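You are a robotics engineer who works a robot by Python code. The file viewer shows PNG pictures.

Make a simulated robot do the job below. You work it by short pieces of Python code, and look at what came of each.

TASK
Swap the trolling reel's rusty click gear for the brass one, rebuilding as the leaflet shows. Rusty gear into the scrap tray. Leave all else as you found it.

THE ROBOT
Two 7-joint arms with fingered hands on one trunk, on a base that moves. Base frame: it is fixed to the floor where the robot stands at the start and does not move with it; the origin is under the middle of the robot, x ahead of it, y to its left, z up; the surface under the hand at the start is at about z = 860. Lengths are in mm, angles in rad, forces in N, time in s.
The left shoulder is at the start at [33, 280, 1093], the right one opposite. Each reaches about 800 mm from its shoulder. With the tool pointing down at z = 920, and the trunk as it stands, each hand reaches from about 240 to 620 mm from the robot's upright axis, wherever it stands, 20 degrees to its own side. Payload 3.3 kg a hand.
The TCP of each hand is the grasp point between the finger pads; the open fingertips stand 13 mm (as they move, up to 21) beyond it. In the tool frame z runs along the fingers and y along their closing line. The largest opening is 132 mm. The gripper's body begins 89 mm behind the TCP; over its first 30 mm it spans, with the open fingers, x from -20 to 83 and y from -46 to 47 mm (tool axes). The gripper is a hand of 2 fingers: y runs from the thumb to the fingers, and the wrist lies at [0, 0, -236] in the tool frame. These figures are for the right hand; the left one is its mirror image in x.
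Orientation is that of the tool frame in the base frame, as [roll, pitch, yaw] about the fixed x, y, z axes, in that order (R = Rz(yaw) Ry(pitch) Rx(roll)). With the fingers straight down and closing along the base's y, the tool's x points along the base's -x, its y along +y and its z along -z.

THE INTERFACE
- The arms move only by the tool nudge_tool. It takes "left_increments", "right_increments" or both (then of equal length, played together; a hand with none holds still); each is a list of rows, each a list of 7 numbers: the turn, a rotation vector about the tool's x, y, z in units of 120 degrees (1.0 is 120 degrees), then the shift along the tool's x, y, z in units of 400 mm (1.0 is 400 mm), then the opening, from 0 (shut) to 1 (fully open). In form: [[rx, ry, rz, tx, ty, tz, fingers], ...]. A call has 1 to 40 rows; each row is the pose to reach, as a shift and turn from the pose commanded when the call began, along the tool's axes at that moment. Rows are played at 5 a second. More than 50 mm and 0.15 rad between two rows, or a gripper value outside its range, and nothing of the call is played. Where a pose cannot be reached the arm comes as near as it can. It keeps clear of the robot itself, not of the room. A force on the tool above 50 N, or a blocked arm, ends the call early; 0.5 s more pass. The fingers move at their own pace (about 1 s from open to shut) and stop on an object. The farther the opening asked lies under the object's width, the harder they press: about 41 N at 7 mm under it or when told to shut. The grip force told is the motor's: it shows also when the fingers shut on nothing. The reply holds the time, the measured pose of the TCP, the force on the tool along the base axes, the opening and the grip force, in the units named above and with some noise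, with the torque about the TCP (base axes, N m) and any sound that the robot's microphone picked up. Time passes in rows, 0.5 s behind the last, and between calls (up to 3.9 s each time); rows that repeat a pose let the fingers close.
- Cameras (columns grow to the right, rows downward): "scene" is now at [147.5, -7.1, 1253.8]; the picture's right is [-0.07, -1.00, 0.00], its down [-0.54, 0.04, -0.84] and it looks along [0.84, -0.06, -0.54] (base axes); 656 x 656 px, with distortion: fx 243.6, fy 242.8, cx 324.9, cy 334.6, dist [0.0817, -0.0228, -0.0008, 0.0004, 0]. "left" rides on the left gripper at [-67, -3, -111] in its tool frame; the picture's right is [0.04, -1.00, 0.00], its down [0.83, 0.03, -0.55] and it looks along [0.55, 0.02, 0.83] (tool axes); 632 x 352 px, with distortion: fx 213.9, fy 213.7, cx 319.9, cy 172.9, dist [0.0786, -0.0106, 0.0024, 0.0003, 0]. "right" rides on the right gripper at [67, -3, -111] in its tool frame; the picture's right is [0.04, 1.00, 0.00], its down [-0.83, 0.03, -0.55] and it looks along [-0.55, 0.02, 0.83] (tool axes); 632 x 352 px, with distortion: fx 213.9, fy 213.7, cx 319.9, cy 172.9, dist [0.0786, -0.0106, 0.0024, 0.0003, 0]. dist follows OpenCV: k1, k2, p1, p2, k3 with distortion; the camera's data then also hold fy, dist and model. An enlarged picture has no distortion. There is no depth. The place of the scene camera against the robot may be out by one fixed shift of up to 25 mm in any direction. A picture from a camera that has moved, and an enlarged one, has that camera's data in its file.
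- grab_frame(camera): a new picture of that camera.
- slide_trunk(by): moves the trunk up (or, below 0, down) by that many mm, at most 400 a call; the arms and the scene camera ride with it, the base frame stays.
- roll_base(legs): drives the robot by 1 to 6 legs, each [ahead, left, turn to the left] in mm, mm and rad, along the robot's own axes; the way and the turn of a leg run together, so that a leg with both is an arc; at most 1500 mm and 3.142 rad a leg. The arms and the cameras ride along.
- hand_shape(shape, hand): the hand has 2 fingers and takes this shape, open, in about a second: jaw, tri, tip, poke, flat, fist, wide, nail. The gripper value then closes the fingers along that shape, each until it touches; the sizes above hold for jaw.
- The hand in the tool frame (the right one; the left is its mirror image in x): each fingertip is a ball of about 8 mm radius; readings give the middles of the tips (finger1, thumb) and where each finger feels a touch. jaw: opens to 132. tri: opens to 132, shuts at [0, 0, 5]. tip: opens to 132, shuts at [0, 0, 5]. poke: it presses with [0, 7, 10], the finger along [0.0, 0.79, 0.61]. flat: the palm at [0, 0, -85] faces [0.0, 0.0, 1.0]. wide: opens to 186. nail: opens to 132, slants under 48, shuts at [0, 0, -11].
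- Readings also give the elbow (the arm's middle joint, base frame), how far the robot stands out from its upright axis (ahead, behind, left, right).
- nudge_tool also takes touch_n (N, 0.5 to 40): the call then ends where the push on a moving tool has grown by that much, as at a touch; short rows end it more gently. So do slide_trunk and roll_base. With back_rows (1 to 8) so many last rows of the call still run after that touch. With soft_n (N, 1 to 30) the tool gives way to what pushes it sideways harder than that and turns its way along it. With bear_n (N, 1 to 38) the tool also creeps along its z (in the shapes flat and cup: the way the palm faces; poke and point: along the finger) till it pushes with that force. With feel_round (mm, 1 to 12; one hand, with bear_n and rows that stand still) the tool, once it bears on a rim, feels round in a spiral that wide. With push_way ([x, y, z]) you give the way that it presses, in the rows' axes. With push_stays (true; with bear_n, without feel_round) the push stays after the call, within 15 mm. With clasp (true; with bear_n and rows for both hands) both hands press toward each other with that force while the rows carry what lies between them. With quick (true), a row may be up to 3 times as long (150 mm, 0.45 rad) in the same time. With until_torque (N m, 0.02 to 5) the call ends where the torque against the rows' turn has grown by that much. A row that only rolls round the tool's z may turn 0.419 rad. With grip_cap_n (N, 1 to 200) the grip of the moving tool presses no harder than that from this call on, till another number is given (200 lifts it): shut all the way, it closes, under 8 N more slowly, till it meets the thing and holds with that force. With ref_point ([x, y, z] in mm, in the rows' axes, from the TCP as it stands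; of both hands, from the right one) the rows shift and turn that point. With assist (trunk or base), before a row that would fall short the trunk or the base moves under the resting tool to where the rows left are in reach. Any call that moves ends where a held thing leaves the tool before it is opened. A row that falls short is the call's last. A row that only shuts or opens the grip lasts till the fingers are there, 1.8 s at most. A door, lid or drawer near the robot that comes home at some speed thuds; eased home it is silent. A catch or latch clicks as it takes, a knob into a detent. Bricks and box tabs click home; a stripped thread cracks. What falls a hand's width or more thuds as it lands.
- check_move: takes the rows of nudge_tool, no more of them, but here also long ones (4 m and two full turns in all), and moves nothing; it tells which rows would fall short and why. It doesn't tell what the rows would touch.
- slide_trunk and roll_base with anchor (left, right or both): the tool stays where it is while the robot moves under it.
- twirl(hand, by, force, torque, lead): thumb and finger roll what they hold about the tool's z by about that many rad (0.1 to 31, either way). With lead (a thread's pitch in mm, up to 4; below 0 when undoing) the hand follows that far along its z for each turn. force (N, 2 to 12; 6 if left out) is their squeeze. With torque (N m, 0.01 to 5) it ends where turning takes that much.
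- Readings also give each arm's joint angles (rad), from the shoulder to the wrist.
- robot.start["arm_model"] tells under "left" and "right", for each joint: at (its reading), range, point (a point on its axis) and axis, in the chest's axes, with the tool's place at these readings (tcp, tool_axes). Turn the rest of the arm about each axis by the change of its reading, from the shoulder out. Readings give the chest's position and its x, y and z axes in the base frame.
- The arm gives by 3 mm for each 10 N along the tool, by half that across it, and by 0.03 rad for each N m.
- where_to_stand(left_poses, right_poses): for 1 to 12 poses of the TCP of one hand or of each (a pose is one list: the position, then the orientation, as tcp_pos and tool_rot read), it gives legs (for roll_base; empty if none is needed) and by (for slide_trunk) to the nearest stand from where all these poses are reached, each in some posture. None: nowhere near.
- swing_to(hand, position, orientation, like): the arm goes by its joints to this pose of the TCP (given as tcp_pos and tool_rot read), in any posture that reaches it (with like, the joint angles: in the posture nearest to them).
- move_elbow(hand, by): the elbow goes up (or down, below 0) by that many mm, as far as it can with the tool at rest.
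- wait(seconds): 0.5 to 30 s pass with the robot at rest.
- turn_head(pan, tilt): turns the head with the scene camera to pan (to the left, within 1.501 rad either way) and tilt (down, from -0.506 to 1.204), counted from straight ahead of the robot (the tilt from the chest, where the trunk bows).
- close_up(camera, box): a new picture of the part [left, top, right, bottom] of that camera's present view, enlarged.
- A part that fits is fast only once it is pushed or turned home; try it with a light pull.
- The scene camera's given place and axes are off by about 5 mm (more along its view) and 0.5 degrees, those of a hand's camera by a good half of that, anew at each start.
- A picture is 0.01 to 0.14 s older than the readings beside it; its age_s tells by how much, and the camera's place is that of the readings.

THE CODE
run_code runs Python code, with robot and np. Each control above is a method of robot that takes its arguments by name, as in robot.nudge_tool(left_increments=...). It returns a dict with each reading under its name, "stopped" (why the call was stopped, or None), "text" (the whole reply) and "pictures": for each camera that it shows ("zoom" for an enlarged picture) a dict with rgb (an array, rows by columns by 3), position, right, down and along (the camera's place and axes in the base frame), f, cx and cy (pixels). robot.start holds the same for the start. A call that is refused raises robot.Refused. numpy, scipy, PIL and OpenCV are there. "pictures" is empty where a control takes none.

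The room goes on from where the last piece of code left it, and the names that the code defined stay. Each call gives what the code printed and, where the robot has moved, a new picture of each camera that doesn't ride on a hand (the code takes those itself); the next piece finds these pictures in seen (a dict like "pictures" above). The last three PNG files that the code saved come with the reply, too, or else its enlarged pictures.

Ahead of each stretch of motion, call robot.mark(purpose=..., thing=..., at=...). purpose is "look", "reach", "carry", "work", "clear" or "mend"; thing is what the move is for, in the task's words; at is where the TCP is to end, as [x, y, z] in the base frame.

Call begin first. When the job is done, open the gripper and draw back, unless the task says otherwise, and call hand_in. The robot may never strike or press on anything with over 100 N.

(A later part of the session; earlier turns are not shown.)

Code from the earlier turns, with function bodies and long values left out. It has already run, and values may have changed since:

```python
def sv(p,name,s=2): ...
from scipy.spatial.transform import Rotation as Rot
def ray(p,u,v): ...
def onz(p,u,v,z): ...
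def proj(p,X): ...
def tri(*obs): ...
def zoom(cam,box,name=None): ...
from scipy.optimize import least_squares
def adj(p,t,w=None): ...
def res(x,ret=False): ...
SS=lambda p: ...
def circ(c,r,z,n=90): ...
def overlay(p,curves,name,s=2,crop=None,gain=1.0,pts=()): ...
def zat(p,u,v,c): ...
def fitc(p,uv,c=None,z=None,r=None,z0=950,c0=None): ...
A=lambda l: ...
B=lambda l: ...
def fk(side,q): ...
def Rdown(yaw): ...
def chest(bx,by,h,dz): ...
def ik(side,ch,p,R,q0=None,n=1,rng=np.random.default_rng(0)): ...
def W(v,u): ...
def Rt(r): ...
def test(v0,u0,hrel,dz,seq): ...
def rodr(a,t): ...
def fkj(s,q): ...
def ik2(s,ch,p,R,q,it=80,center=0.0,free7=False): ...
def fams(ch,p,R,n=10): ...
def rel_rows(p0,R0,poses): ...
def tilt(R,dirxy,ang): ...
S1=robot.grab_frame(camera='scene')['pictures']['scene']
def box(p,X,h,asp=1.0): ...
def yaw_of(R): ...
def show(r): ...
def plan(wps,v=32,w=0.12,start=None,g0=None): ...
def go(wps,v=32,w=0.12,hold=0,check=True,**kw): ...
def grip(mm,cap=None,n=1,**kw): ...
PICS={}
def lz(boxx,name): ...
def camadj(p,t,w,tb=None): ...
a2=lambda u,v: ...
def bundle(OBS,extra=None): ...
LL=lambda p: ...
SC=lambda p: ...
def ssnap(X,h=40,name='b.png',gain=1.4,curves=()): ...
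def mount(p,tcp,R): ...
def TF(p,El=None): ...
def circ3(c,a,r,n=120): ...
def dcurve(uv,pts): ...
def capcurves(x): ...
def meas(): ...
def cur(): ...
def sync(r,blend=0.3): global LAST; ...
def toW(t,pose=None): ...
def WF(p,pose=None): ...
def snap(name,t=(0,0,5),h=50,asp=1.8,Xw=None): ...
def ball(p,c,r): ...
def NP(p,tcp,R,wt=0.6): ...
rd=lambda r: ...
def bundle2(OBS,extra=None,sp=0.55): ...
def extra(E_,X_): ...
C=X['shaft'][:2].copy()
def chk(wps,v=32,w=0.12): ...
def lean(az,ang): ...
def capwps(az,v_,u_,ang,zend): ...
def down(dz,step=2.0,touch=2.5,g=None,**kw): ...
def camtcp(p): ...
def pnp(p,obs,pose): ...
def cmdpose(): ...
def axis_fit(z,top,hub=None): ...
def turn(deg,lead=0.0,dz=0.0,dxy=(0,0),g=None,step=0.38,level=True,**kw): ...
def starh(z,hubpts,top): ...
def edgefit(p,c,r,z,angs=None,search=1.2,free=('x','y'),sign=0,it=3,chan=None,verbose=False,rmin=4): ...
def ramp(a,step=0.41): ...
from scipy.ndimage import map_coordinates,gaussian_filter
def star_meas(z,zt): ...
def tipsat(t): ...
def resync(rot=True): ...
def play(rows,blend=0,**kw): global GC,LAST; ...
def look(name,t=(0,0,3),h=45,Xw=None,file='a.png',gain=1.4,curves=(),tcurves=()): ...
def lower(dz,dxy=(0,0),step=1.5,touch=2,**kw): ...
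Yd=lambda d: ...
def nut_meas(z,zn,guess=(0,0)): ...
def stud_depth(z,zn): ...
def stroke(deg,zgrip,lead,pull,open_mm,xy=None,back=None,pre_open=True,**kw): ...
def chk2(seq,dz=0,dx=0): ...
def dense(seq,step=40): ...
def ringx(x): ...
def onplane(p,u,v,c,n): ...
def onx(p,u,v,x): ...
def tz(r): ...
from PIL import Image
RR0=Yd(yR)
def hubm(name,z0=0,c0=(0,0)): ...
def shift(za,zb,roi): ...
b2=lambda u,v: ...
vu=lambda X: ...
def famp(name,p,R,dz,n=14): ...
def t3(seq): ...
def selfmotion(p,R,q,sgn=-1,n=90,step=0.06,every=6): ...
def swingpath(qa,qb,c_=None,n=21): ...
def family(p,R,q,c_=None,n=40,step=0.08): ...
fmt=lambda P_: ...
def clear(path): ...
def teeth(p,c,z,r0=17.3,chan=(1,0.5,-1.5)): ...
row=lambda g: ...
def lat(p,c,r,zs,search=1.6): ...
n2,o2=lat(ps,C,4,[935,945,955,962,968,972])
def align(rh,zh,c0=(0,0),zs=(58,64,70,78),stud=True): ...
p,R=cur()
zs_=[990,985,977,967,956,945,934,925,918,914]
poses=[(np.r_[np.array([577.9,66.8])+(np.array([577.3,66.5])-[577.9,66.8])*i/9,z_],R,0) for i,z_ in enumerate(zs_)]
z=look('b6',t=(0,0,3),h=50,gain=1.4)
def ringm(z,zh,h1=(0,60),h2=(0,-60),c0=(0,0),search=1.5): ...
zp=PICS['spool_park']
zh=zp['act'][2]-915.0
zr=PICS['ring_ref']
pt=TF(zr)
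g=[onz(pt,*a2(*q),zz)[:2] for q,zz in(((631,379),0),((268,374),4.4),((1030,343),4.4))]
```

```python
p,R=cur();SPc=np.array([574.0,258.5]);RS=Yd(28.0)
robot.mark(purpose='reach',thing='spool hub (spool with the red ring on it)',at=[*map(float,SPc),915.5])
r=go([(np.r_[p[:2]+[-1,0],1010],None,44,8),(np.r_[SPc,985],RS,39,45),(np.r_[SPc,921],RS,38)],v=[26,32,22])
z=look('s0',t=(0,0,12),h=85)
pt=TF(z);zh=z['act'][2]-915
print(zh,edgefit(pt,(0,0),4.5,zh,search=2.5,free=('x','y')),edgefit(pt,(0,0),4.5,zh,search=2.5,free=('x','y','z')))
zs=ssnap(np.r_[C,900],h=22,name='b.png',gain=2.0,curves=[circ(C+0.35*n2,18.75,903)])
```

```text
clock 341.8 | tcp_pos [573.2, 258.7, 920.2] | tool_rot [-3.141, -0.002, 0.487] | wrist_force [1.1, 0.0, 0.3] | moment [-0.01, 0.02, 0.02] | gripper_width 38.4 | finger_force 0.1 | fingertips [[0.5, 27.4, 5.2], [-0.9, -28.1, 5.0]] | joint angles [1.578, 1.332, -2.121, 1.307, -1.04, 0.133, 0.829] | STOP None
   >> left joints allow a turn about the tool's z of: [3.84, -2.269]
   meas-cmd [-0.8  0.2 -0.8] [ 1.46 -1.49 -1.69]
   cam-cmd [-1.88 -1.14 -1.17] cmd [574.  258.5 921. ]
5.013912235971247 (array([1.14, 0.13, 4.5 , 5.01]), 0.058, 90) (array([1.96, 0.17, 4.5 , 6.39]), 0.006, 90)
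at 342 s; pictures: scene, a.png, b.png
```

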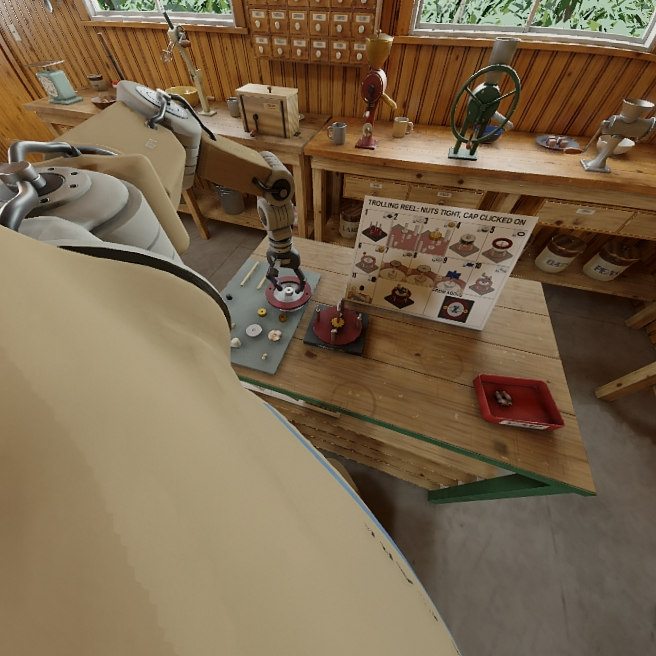

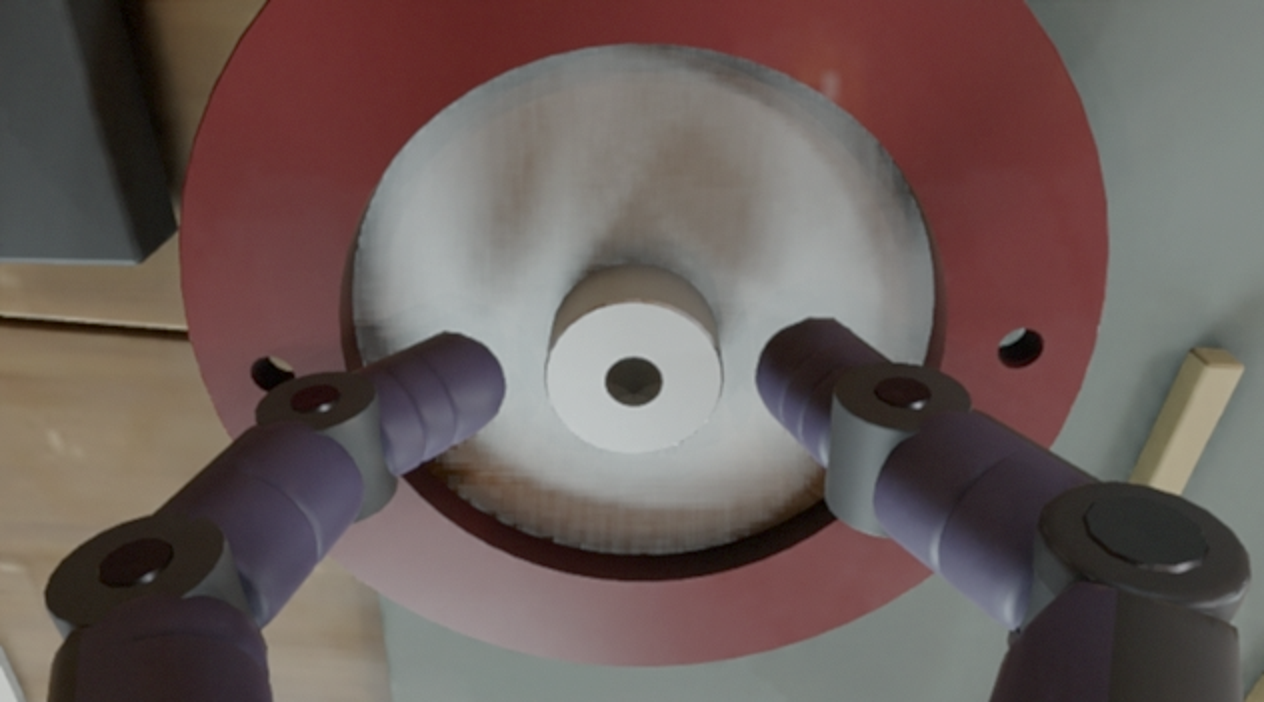

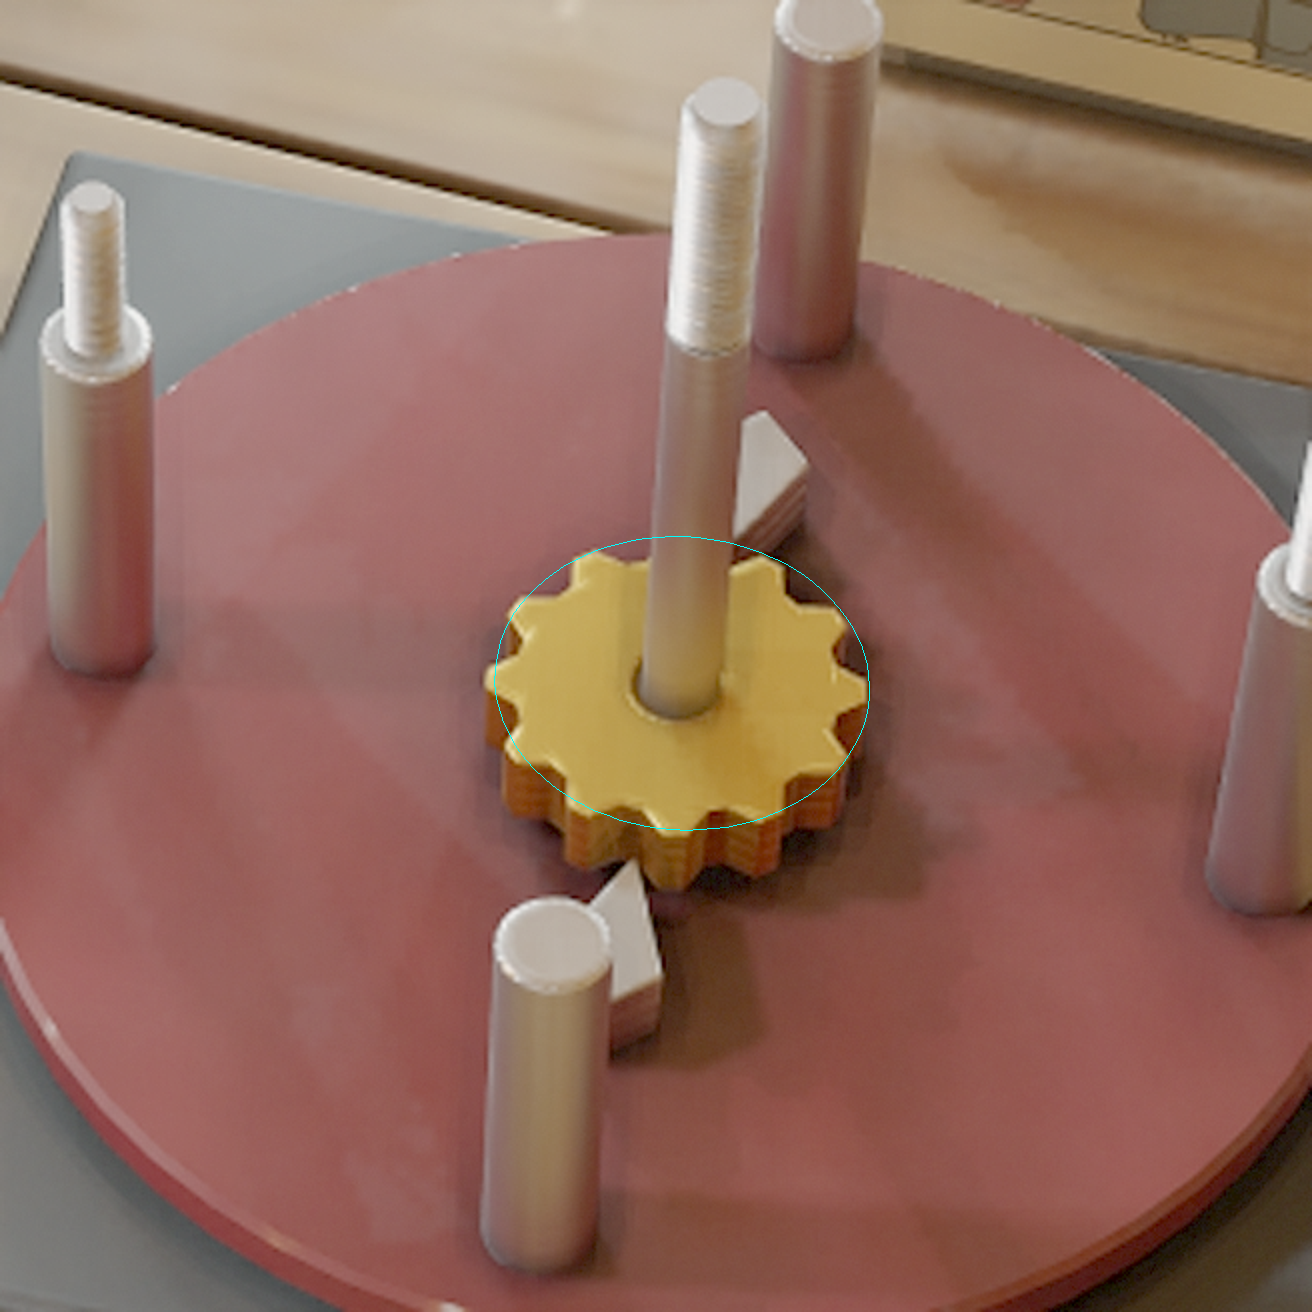

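```python
pt=TF(PICS['spool_park'])
best=None
for zr_ in (82.0,82.5,83.0,83.5):
    a=edgefit(pt,(3.85,57.6),3.5,zr_,search=1.2,free=('x','y','r'),chan=(1,-0.6,-0.4),rmin=1);c=edgefit(pt,(-3.5,-61.6),3.5,zr_,search=1.2,free=('x','y','r'),chan=(1,-0.6,-0.4),rmin=1)
    m=(a[0][:2]+c[0][:2])/2
    o=edgefit(pt,m,70.5,zr_,angs=list(range(-25,26,2))+list(range(70,125,2))+list(range(235,290,2)),search=2.5,free=('x','y','r'),chan=(1,-0.6,-0.4),rmin=1)
    i=edgefit(pt,m,46,zr_,angs=list(range(130,231,2)),search=2,free=('x','r'),chan=(1,-0.6,-0.4),rmin=1)
    i2=edgefit(pt,m,46,zr_,angs=list(range(-40,41,2)),search=1.5,free=('r',),chan=(1,0,0),rmin=1)
    print(zr_,'span',np.linalg.norm(a[0][:2]-c[0][:2]).round(2),m,a[0][2],'outer',o,'inner',i,i2)
for zh_ in (77,77.7,78.4):
    print(zh_,edgefit(pt,(0.9,-0.5),4.5,zh_,search=1,free=('x','y','r')),edgefit(pt,(0.9,-0.5),13.7,zh_,angs=list(range(-100,101,4)),search=1,free=('x','y','r'),rmin=1))
```

```text
82.0 span 119.41 [ 0.16 -2.  ] 3.502435200723258 outer (array([ 0.47, -2.07, 71.36, 82.  ]), 0.019, 82) inner (array([ 0.21, -2.  , 47.82, 82.  ]), 0.031, 51) (array([ 0.16, -2.  , 47.31, 82.  ]), 0.004, 41)
82.5 span 119.71 [ 0.33 -2.  ] 3.513029655068447 outer (array([ 0.65, -2.06, 71.54, 82.5 ]), 0.021, 82) inner (array([ 0.37, -2.  , 47.92, 82.5 ]), 0.024, 51) (array([ 0.33, -2.  , 47.32, 82.5 ]), 0.0, 41)
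83.0 span 120.0 [ 0.51 -1.99] 3.5197827602688383 outer (array([ 0.82, -2.06, 71.72, 83.  ]), 0.028, 82) inner (array([ 0.54, -1.99, 48.02, 83.  ]), 0.032, 51) (array([ 0.51, -1.99, 47.32, 83.  ]), 0.001, 41)
83.5 span 120.26 [ 0.66 -1.99] 3.518478807050111 outer (array([ 1.  , -2.05, 71.9 , 83.5 ]), 0.025, 82) inner (array([ 0.71, -1.99, 48.12, 83.5 ]), 0.025, 51) (array([ 0.66, -1.99, 47.29, 83.5 ]), 0.003, 41)
77 (array([ 0.67, -0.57,  4.41, 77.  ]), 0.0, 90) (array([ 0.93, -0.77, 13.62, 77.  ]), 0.012, 51)
77.7 (array([ 0.92, -0.55,  4.43, 77.7 ]), 0.0, 90) (array([ 1.16, -0.76, 13.67, 77.7 ]), 0.015, 51)
78.4 (array([ 1.19, -0.54,  4.44, 78.4 ]), 0.0, 90) (array([ 1.41, -0.75, 13.72, 78.4 ]), 0.015, 51)
at 342 s; pictures: none, as the robot has not moved
```

```python
RC=dict(chan=(1,-0.6,-0.4),rmin=1)
zz=PICS['sp0'];pt=TF(zz)
sh=edgefit(pt,(1.5,-0.5),3.0,-11.5,search=1.5,free=('x','y','z'));print('shaft',sh)
z0=sh[0][3]+986.7;print('tcp z',z0)
g=[onz(pt,*a2(*q),z0-957.1)[:2] for q in((246,411),(1047,386))]
ss=[edgefit(pt,q,2.2,z0-957.1,search=0.8,free=('x','y','r')) for q in g];print(ss,(ss[0][0]+ss[1][0])/2,np.linalg.norm(ss[0][0]-ss[1][0]))
print('ring inner',edgefit(pt,(1,-2),48,z0-944.5,angs=list(range(130,231,2)),search=2,free=('x','y'),**RC))
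print('ring outer',edgefit(pt,(1,-2),71.8,z0-944.5,angs=list(range(-25,26,2))+list(range(75,115,2))+list(range(245,285,2)),search=2,free=('x','y'),**RC))
print('bore',edgefit(pt,(1.5,-0.5),4.45,z0-947.7,angs=list(range(110,251,5)),search=1.2,free=('x','y'),rmin=2))
im=Image.fromarray(zz['rgb']);W_=Image.new('RGB',(1200,600))
W_.paste(im.crop((100,165,160,225)).resize((600,600),Image.BICUBIC),(0,0));W_.paste(im.crop((485,155,545,215)).resize((600,600),Image.BICUBIC),(600,0));W_.point(lambda v:255*(v/255)**0.6).save('a.png')
```

```text
shaft (array([  0.95,  -0.91,   3.  , -12.25]), 0.037, 90)
tcp z 974.4503780057731
[(array([ 0.23, 58.04,  2.58, 17.35]), 0.041, 82), (array([  0.9 , -60.02,   2.73,  17.35]), 0.025, 82)] [ 0.57 -0.99  2.66 17.35] 118.06108032427488
ring inner (array([ 2.26, -1.54, 48.  , 29.95]), 0.027, 51)
ring outer (array([ 1.58, -1.1 , 71.8 , 29.95]), 0.027, 47)
bore (array([ 2.15, -0.52,  4.45, 26.75]), 0.001, 29)
at 342 s; pictures: a.png
```

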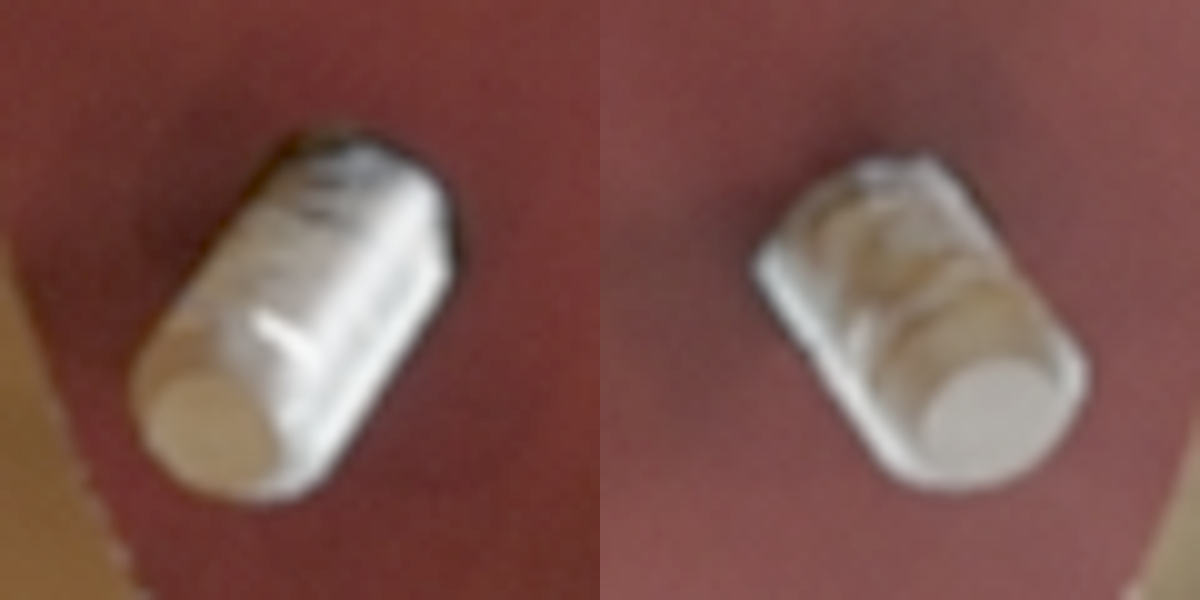

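```python
def edgepts(p,X_,N_,search,chan,rmin=1.0):
    img=gaussian_filter(p['rgb'].astype(float),(0.6,0.6,0))
    if chan is not None: img=(img@np.array(chan,float))[...,None]
    ds=np.linspace(-search,search,61);out=[]
    for k,(x_,n_) in enumerate(zip(X_,N_)):
        uv=proj(p,x_+ds[:,None]*n_)
        if uv.min()<2 or uv[:,0].max()>img.shape[1]-3 or uv[:,1].max()>img.shape[0]-3: continue
        v=np.stack([map_coordinates(img[...,j],uv[:,::-1].T,order=1) for j in range(img.shape[2])],1)
        L=np.linalg.norm(uv[1]-uv[0]);m=np.linalg.norm(np.gradient(gaussian_filter(v,(max(0.5,0.7/L),0)),axis=0),axis=1)/L
        j=int(np.argmax(m))
        if 1<j<59 and m[j]>rmin: out.append(uv[j])
    return np.array(out).reshape(-1,2)
def onpl(p,uv,o_,n_):
    out=[]
    for u,v in uv:
        o,d=ray(p,u,v);out.append(o+d*((o_-o)@n_)/(d@n_))
    return np.array(out).reshape(-1,3)
RCH=(1,-0.6,-0.4)
def ringpose(z,x0,level=False,hub_dz=-4.0,draw=True,ang0=0.0):
    pt=TF(z);x=np.array([*x0,0,0,np.radians(ang0)],float)
    parts=[((0,0),71.8,np.r_[-28:29:3,72:150:3,210:288:3],RCH),((0,0),48.0,np.r_[122:239:3],RCH),((0,0),48.0,np.r_[-36:37:3],(1,0,0)),((0,60),3.5,np.r_[0:360:15],(1,0,0)),((0,-60),3.5,np.r_[0:360:15],(1,0,0))]
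    RM=lambda x:Rot.from_rotvec([x[3],x[4],0]).as_matrix()@Rot.from_euler('z',-x[5]).as_matrix()
    for sr in (2.5,1.2,0.6):
        R_=RM(x);obs=[]
        for k,(c,r_,an,chn) in enumerate(parts):
            a=np.radians(an);N_=np.c_[np.cos(a),np.sin(a),0*a]
            obs.append(edgepts(pt,x[:3]+(np.r_[c,0]+r_*N_)@R_.T,N_@R_.T,min(sr,1.5) if k>1 else sr,chn))
        rays=[[ray(pt,u,v) for u,v in o] for o in obs]
        def f(y):
            R_=RM(y);res=[]
            for k,((c,r_,an,chn),rs) in enumerate(zip(parts,rays)):
                if not rs: continue
                o=rs[0][0];D=np.array([d for _,d in rs]);P_=o+D*(((y[:3]-o)@R_[:,2])/(D@R_[:,2]))[:,None]
                res.append((np.linalg.norm(((P_-y[:3])@R_)[:,:2]-c,axis=1)-r_)*(0.0 if k==2 else 1))
            return np.concatenate(res+[y[3:5]*(1e3 if level else 0)])
        s=least_squares(f,x,loss='cauchy',f_scale=0.12,x_scale=[1,1,1,.01,.01,.01]);x=s.x
    R_=RM(x);n_=R_[:,2];hc=x[:3]+n_*hub_dz
    b=edgefit(pt,hc[:2]+[0.5,1],4.45,hc[2],search=2.2,free=('x','y'))
    off=(R_.T@(np.r_[b[0][:2],hc[2]]-x[:3]))[:2]
    print('ring c',x[:3],'tilt(x,y) deg',np.degrees(x[3:5]),'angle %.2f'%np.degrees(x[5]),'med %.3f'%np.median(np.abs(s.fun)),'| bore',b[0][:2],'z %.1f'%hc[2],b[1],'ring-bore',-off)
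    if draw:
        cs_=[x[:3]+circ(c,r_,0)@R_.T for c,r_,_,_ in parts]+[circ(b[0][:2],4.45,hc[2])];overlay(pt,cs_,'a.png',gain=1.4)
    return x,R_,np.r_[b[0][:2],hc[2]]
for nm,x0,a0 in (('spool_park',(0.5,-2,83),3.5),('ring_ref',(0,-1.3,6.5),0.4),('h7',(0,-1.3,6.5),2.8),('h8',(0.5,-1,5),3.3),('s0',(1,-1.3,10.5),0)):
    print(nm,end=' ');ringpose(PICS[nm],x0,ang0=a0)
```

```text
spool_park ring c [ 0.61 -2.1  83.21] tilt(x,y) deg [-0.09  0.36] angle 3.39 med 0.028 | bore [ 1.49 -0.53] z 79.2 0.003 ring-bore [-0.81 -1.63]
ring_ref ring c [ 0.78 -1.01  7.48] tilt(x,y) deg [ 0.75 -0.68] angle 0.91 med 0.050 | bore [2.11 0.6 ] z 3.5 0.029 ring-bore [-1.26 -1.57]
h7 ring c [ 0.89 -0.8   8.05] tilt(x,y) deg [ 0.68 -0.42] angle 3.27 med 0.038 | bore [2.24 0.84] z 4.0 0.041 ring-bore [-1.23 -1.66]
h8 ring c [ 1.07 -0.92  6.41] tilt(x,y) deg [-0.06  0.27] angle 3.45 med 0.036 | bore [2.4  0.65] z 2.4 0.059 ring-bore [-1.24 -1.66]
s0 ring c [ 1.   -1.3  10.87] tilt(x,y) deg [-0.18 -0.05] angle 0.06 med 0.032 | bore [2.25 0.19] z 6.9 0.055 ring-bore [-1.24 -1.51]
at 342 s; pictures: a.png
```

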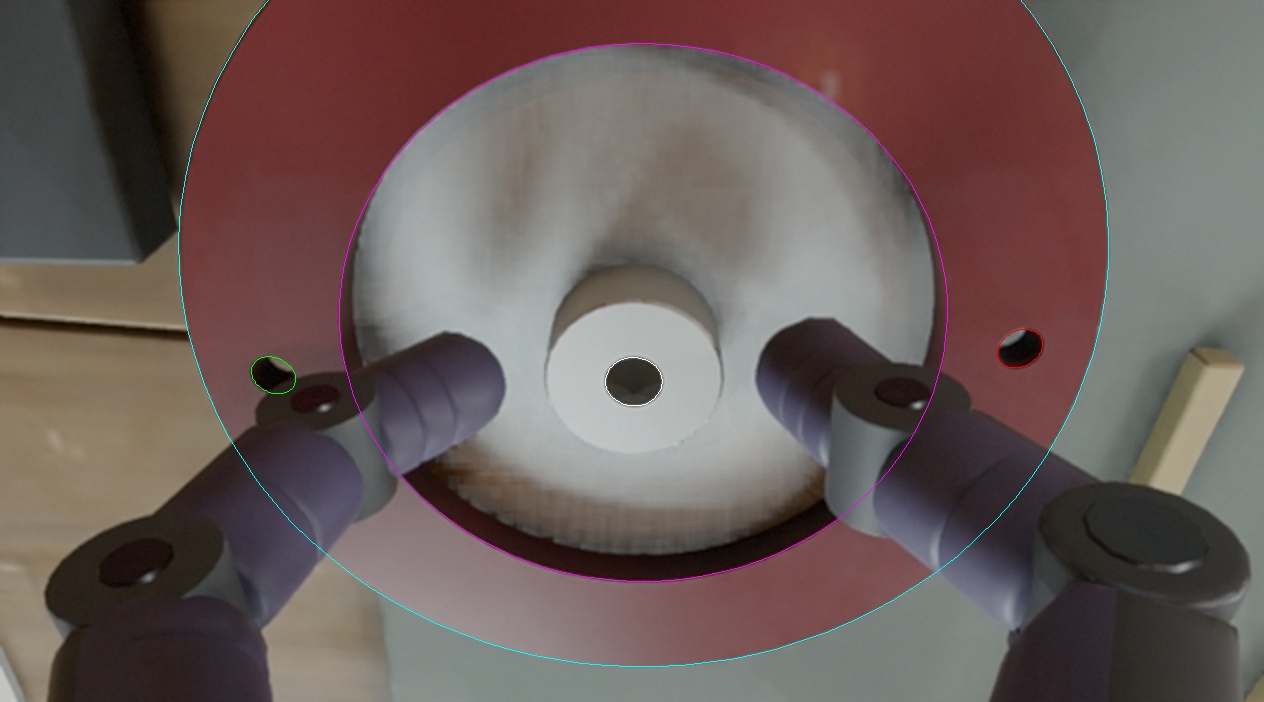

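```python
pt=TF(PICS['s0'])
def zx(pt,u,v,x_):
    o,d=ray(pt,*a2(u,v));return (o+d*(x_-o[0])/d[0])
img=PICS['s0']['rgb']
def vedges(img,u,v0,v1):
    col=gaussian_filter(img[v0:v1,u-2:u+3].astype(float).mean(1),(0.7,0));g=np.linalg.norm(np.gradient(col,axis=0),axis=1)
    from scipy.signal import find_peaks
    pk=find_peaks(g,height=2.5)[0];return [(round(float(2*(v0+k+0.5*(g[k-1]-g[k+1])/(g[k-1]-2*g[k]+g[k+1]))+.5),1),round(float(g[k]))) for k in pk]
print(vedges(img,317,10,345))
for xc in (1.2,2.2):
    print(xc,'hub near: foot',zx(pt,634,264.5,xc-14)[2],'top',zx(pt,634,302,xc-14)[2],'far top',zx(pt,634,452,xc+13.8)[2])
print('ring inner far: bottom',zx(pt,640,554,49)[2],'top',zx(pt,640,580,49)[2])
```

```text
[(43.3, 17), (49.6, 7), (56.5, 6), (72.7, 4), (152.6, 3), (190.0, 3), (202.0, 3), (246.0, 4), (255.8, 6), (270.4, 5), (302.2, 48), (356.8, 83), (393.6, 9), (405.9, 80), (452.8, 12), (477.5, 4), (484.2, 4), (493.2, 5), (503.1, 11), (507.5, 12), (520.4, 3), (533.0, 6), (543.4, 4), (553.5, 24), (581.0, 44), (666.2, 15)]
1.2 hub near: foot 17.867455194517973 top 4.389045495224437 far top 5.6532460037588095
2.2 hub near: foot 20.157153477045185 top 6.444813636966117 far top 7.0547416349687495
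ring inner far: bottom 18.583739678601447 top 11.255947063570801
at 342 s; pictures: none, as the robot has not moved
```

```python
zs=zoom('scene',box(SC(S1),np.r_[SPc,910],28));ps=SC(zs)
zr=909.0
o=edgefit(ps,SPc,71.8,zr,angs=list(range(-50,20,3))+list(range(120,160,3)),search=3,free=('x','y','r'),chan=RCH,rmin=1)
i=edgefit(ps,SPc,48,zr,angs=list(range(170,300,3)),search=3,free=('x','y'),chan=RCH,rmin=1)
i2=edgefit(ps,i[0][:2],48,zr,angs=list(range(15,70,3)),search=1.5,free=('r',),chan=(1,0,0),rmin=1)
print(o,i,i2)
p,R=cur()
for h_ in (4,5,6):
    b=edgefit(ps,SPc+[0.5,0.5],4.45,zr+h_,search=3,free=('x','y'));print(h_,b,'ring-bore (tool)',(R.T@np.r_[i[0][:2]-b[0][:2],0])[:2])
overlay(ps,[circ(i[0][:2],48,zr),circ(i[0][:2],71.8,zr),circ(b[0][:2],4.45,zr+6)],'b.png',gain=1.5)
```

```text
(array([571.77, 260.26,  71.86, 909.  ]), 0.038, 29) (array([571.95, 260.51,  48.  , 909.  ]), 0.037, 44) (array([571.95, 260.51,  47.8 , 909.  ]), 0.028, 19)
4 (array([573.95, 260.86,   4.45, 913.  ]), 0.079, 90) ring-bore (tool) [-1.92 -0.63]
5 (array([573.27, 260.05,   4.45, 914.  ]), 0.071, 90) ring-bore (tool) [-0.95 -1.02]
6 (array([572.59, 259.24,   4.45, 915.  ]), 0.064, 90) ring-bore (tool) [ 0.03 -1.42]
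at 342 s; pictures: b.png
```

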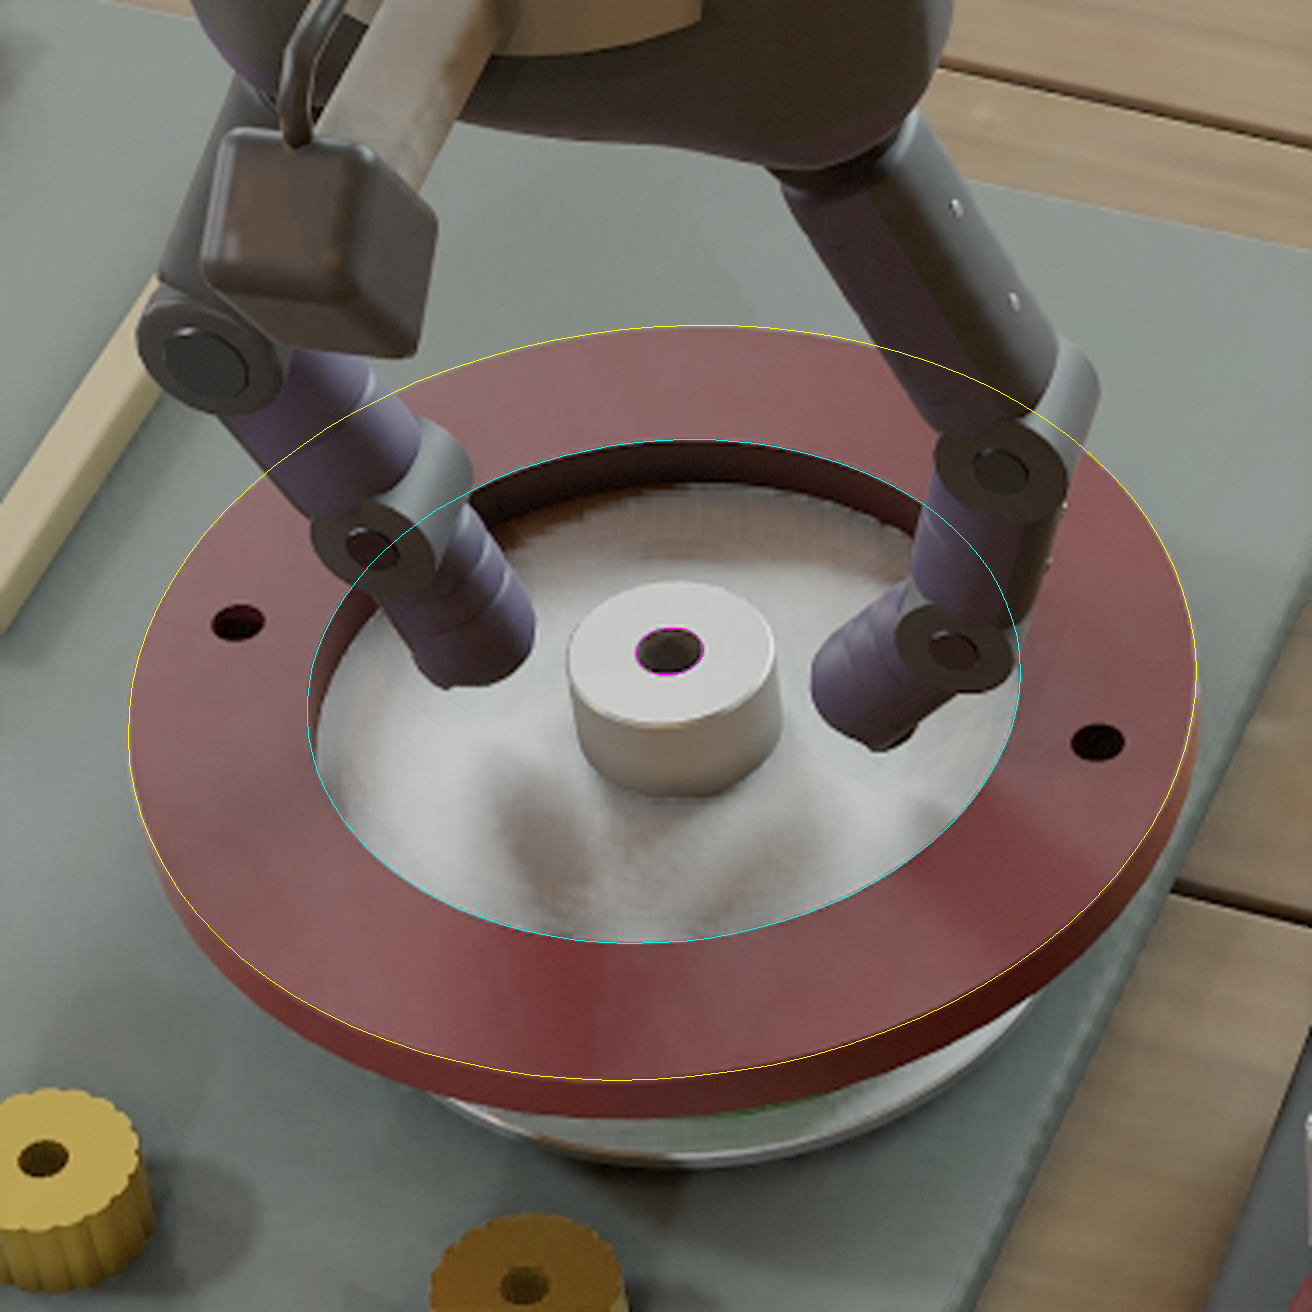

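```python
robot.mark(purpose='work',thing='red ring: centre it on the spool',at=[*map(float,SPc),916.0])
p,R=cur()
poses=[(p+R@np.array([1.0,0.2,2.0]),R,46/132),(p+R@np.array([1.0,0.2,3.6]),R,54/132),(p+R@np.array([1.0,0.2,3.9]),R,59/132),(p+R@np.array([1.0,0.2,3.9]),R,63/132)]
r=play(rel_rows(p,R,poses),grip_cap_n=4)
z=snap('s1',t=(0,0,8),h=85)
x,R_,b=ringpose(z,(0,-0.5,6.8),hub_dz=-6)
```

```text
clock 343.5 | tcp_pos [574.3, 258.5, 916.9] | tool_rot [-3.141, -0.002, 0.487] | wrist_force [-0.2, 1.4, 0.7] | moment [-0.01, 0.01, 0.0] | gripper_width 61.4 | finger_force 0.1 | fingertips [[0.3, 39.4, 5.2], [0.0, -39.8, 4.8]] | joint angles [1.564, 1.325, -2.122, 1.297, -1.025, 0.138, 0.829] | STOP None
   >> left_touch: [[-1.4, 45.0, 8.0], -] / left joints allow a turn about the tool's z of: [3.84, -2.269]
   meas-cmd [-0.68 -0.29 -0.2 ] [ 1.46 -1.49 -1.69]
ring c [ 0.21 -1.41  7.47] tilt(x,y) deg [-0.1  -0.07] angle 0.05 med 0.039 | bore [ 0.26 -0.2 ] z 1.5 0.027 ring-bore [-0.04 -1.23]
at 343 s; pictures: scene, a.png
```

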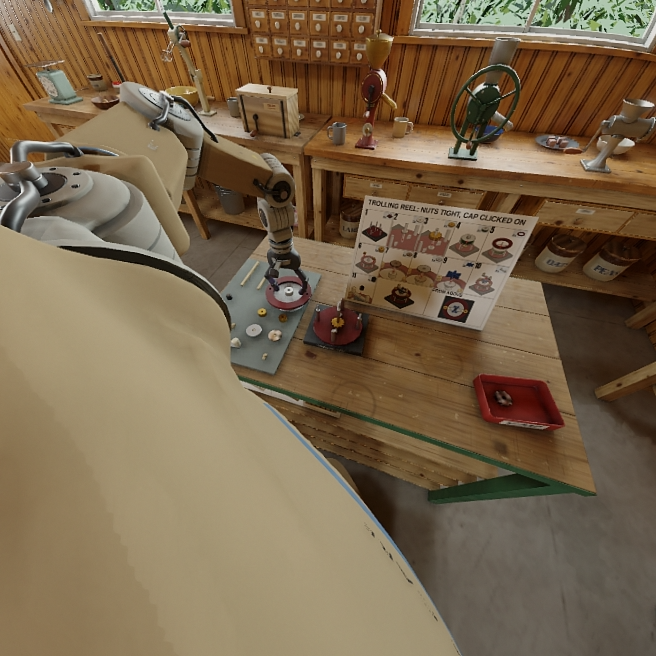

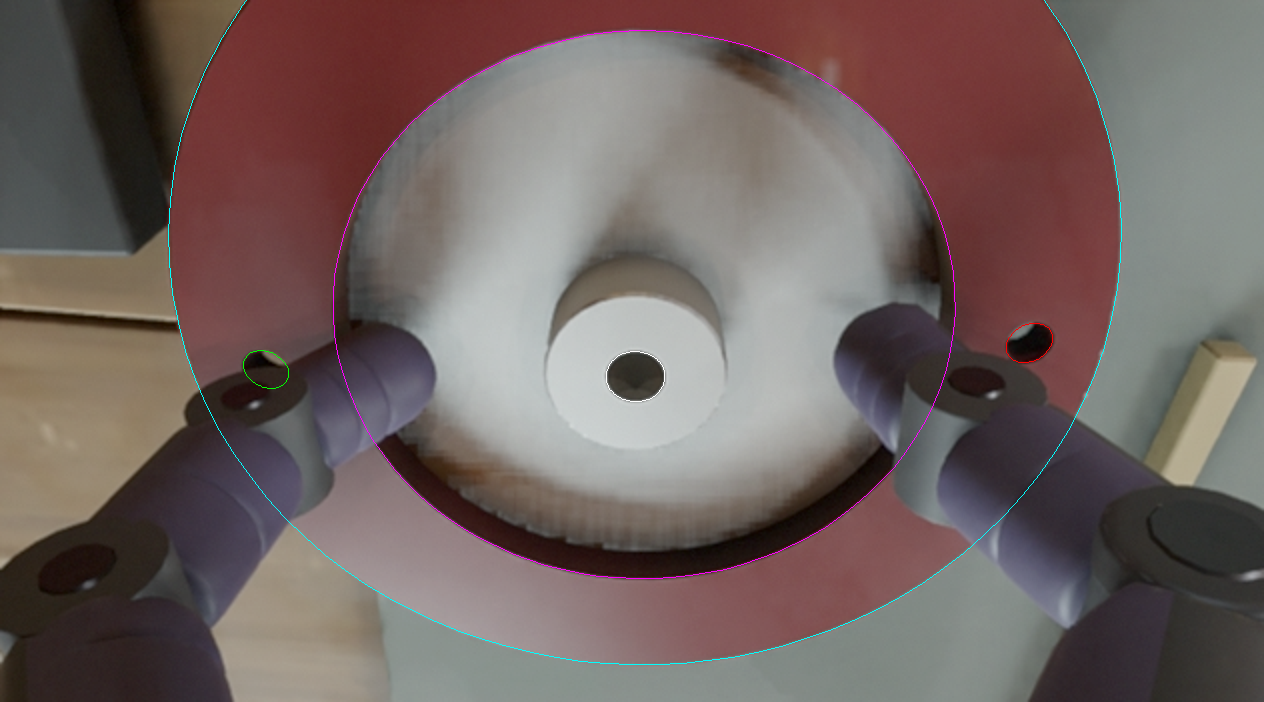

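```python
r=grip(66.3)
z=snap('s2',t=(0,0,8),h=85)
x,R_,b=ringpose(z,(0.2,-0.3,7.4),hub_dz=-6)
```

```text
clock 344.1 | tcp_pos [574.8, 258.6, 917.2] | tool_rot [-3.141, -0.002, 0.487] | wrist_force [-1.2, 0.7, 0.7] | moment [-0.03, 0.0, 0.03] | gripper_width 64.6 | finger_force 0.1 | fingertips [[0.6, 40.2, 4.9], [0.0, -39.8, 4.8]] | joint angles [1.564, 1.323, -2.122, 1.293, -1.025, 0.141, 0.827] | STOP None
   >> left_mean force: [-0.58, 0.78, 0.81] / left_touch: [[-0.4, 48.4, 8.0], [-0.3, -48.1, 7.3]] / left joints allow a turn about the tool's z of: [3.84, -2.269]
   meas-cmd [-0.18 -0.19  0.1 ] [ 1.46 -1.49 -1.69]
ring c [-0.36  0.28  7.73] tilt(x,y) deg [-0.07 -0.05] angle 0.30 med 0.042 | bore [-0.41 -0.23] z 1.7 0.024 ring-bore [0.05 0.51]
at 344 s; pictures: scene, a.png
```

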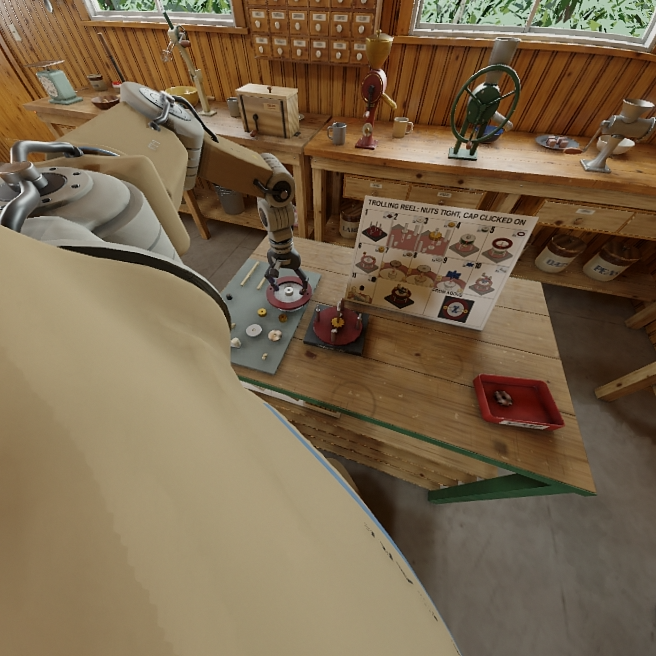

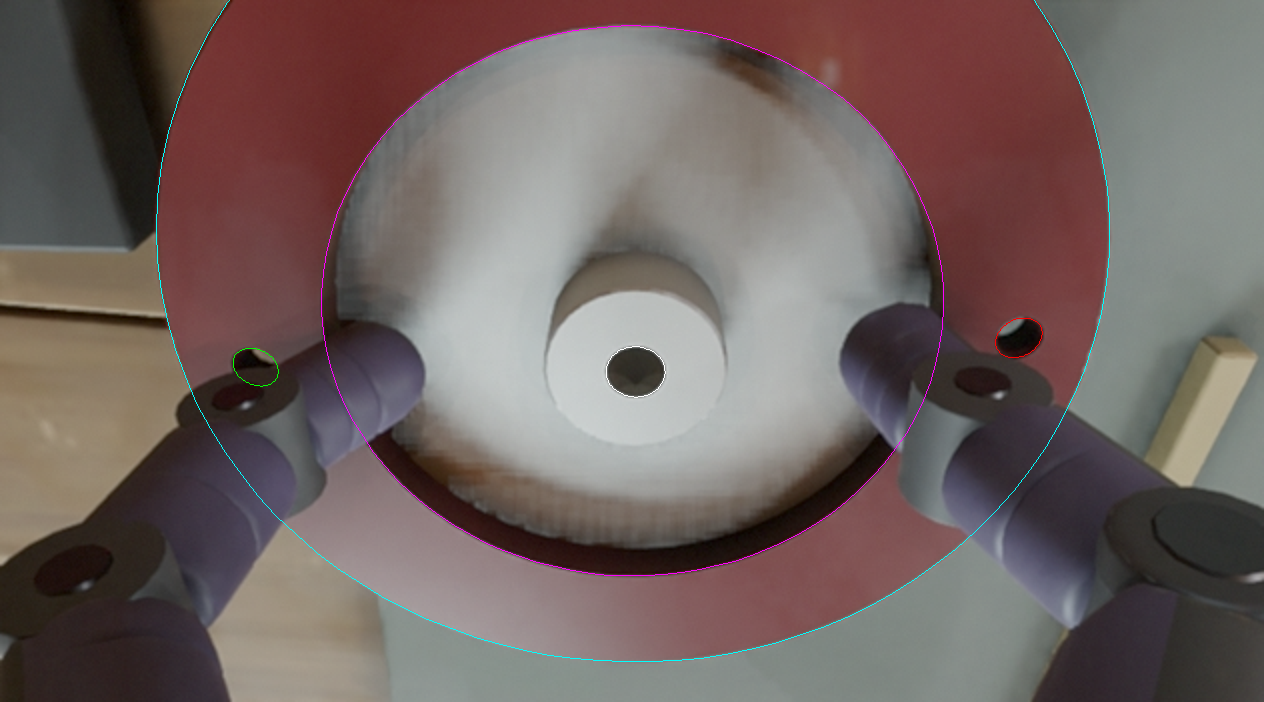

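```python
robot.mark(purpose='reach',thing='spool hub (spool with the red ring on it)',at=[*map(float,SPc),915.0])
p,R=cur()
poses=[(p+R@np.array([-0.9,-0.1,d]),R,g/132) for d,g in ((0,44),(0.3,33),(1.2,33),(2.2,33),(3.2,33))]
r=play(rel_rows(p,R,poses),touch_n=3)
z=snap('s3',t=(0,0,8),h=85)
x,R_,b=ringpose(z,(0.4,0.3,6),hub_dz=-6)
```

```text
clock 346.3 | tcp_pos [573.9, 259.5, 915.8] | tool_rot [-3.141, -0.002, 0.487] | wrist_force [0.0, -0.4, -0.1] | moment [-0.03, 0.03, 0.0] | gripper_width 33.3 | finger_force 0.0 | fingertips [[-1.0, 24.4, 5.1], [0.4, -25.6, 4.7]] | joint angles [1.559, 1.321, -2.121, 1.292, -1.021, 0.14, 0.829] | STOP stopped in row 5 (left hand): the force on the tool changed by as much as was asked; the commanded pose now lies on the row's line, as far along as the tool got
   >> left_touch: [-, [-0.4, -27.8, 14.4]] / left joints allow a turn about the tool's z of: [3.84, -2.269] / stopped in row 5 (left hand): the force on the tool changed by as much as was asked; the commanded pose now lies on the row's line, as far along as the tool got
   resync [574.55 257.78 915.9 ] moved [ 0.41 -0.68  2.  ] 
   meas-cmd [-0.65  1.72 -0.1 ] [ 1.46 -1.49 -1.69]
ring c [-0.14  0.6   6.19] tilt(x,y) deg [-0.16 -0.09] angle 0.29 med 0.036 | bore [-0.24  0.06] z 0.2 0.026 ring-bore [0.11 0.53]
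at 346 s; pictures: scene, a.png
```

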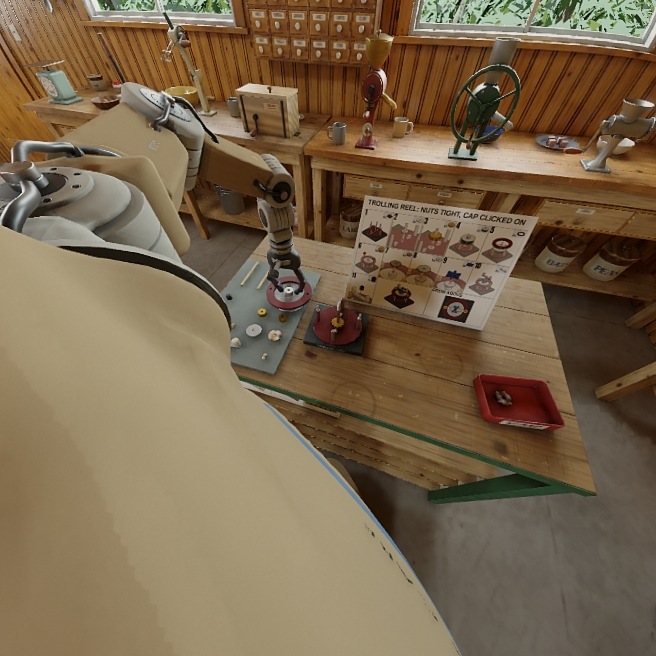

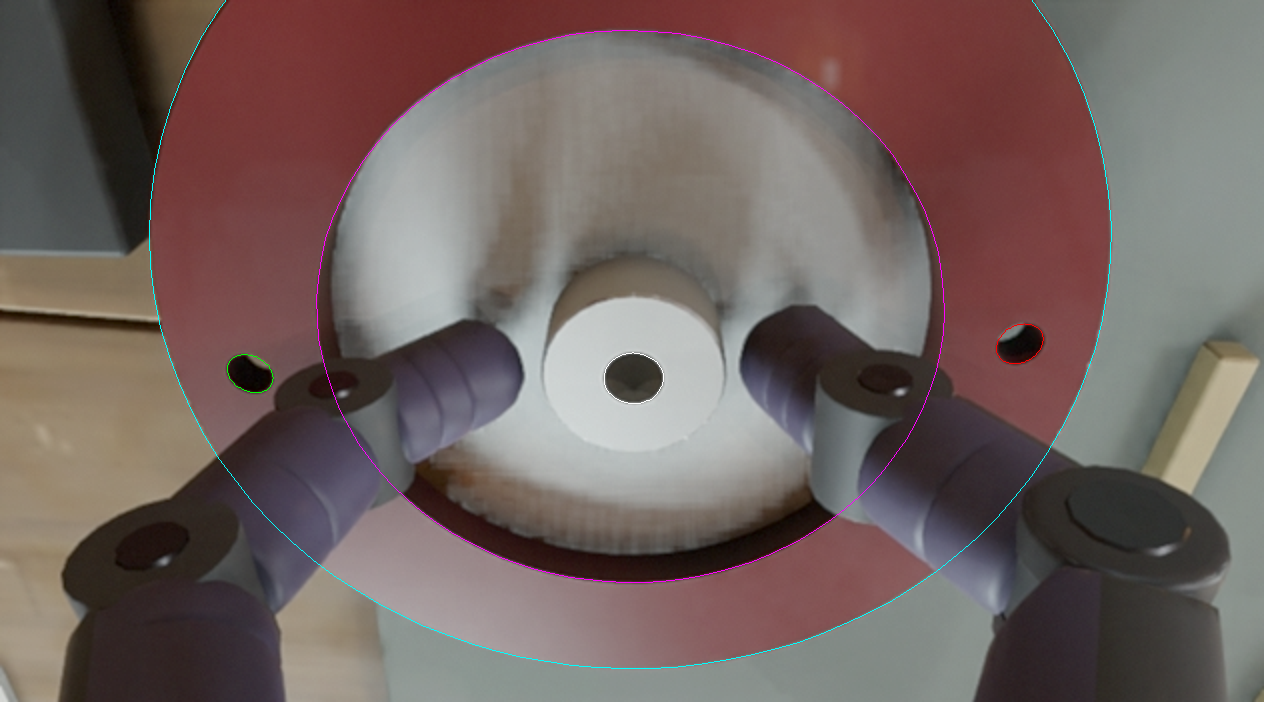

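```python
row=[0,0,0,-0.7/400,0,0.6/400,0]
r=play([row,row,row,row],grip_cap_n=20)
z=snap('s4',t=(0,0,8),h=85)
x,R_,b=ringpose(z,(0.2,0.5,6),hub_dz=-6)
p,R=cur()
chk([(np.r_[p[:2],935],None,None,5),(np.r_[p[:2]+[0,-15],1040],None,None,45),(np.r_[C,1048],RR0,None,6),(np.r_[C,1038],RR0),(np.r_[C,945],RR0)])
```

```text
clock 347.7 | tcp_pos [573.4, 259.1, 915.4] | tool_rot [-3.141, 0.002, 0.486] | wrist_force [-0.6, 1.5, 0.8] | moment [0.02, 0.03, -0.06] | gripper_width 21.8 | finger_force 20.0 | fingertips [[-0.1, 18.5, 5.1], [0.8, -18.7, 4.3]] | joint angles [1.557, 1.323, -2.121, 1.295, -1.019, 0.138, 0.829] | STOP None
   >> left_mean force: [-0.11, 0.83, 1.13] / left_touch: [[0.5, 14.4, 4.9], [-1.9, -13.9, 4.8]] / left joints allow a turn about the tool's z of: [3.84, -2.269]
   meas-cmd [-0.53  1.65  0.1 ] [-0.41  2.04 -2.69]
ring c [0.18 0.84 5.74] tilt(x,y) deg [-0.15 -0.09] angle 1.36 med 0.037 | bore [0.09 0.38] z -0.3 0.005 ring-bore [0.09 0.44]
14 every row is in reach
at 348 s; pictures: scene, a.png
```

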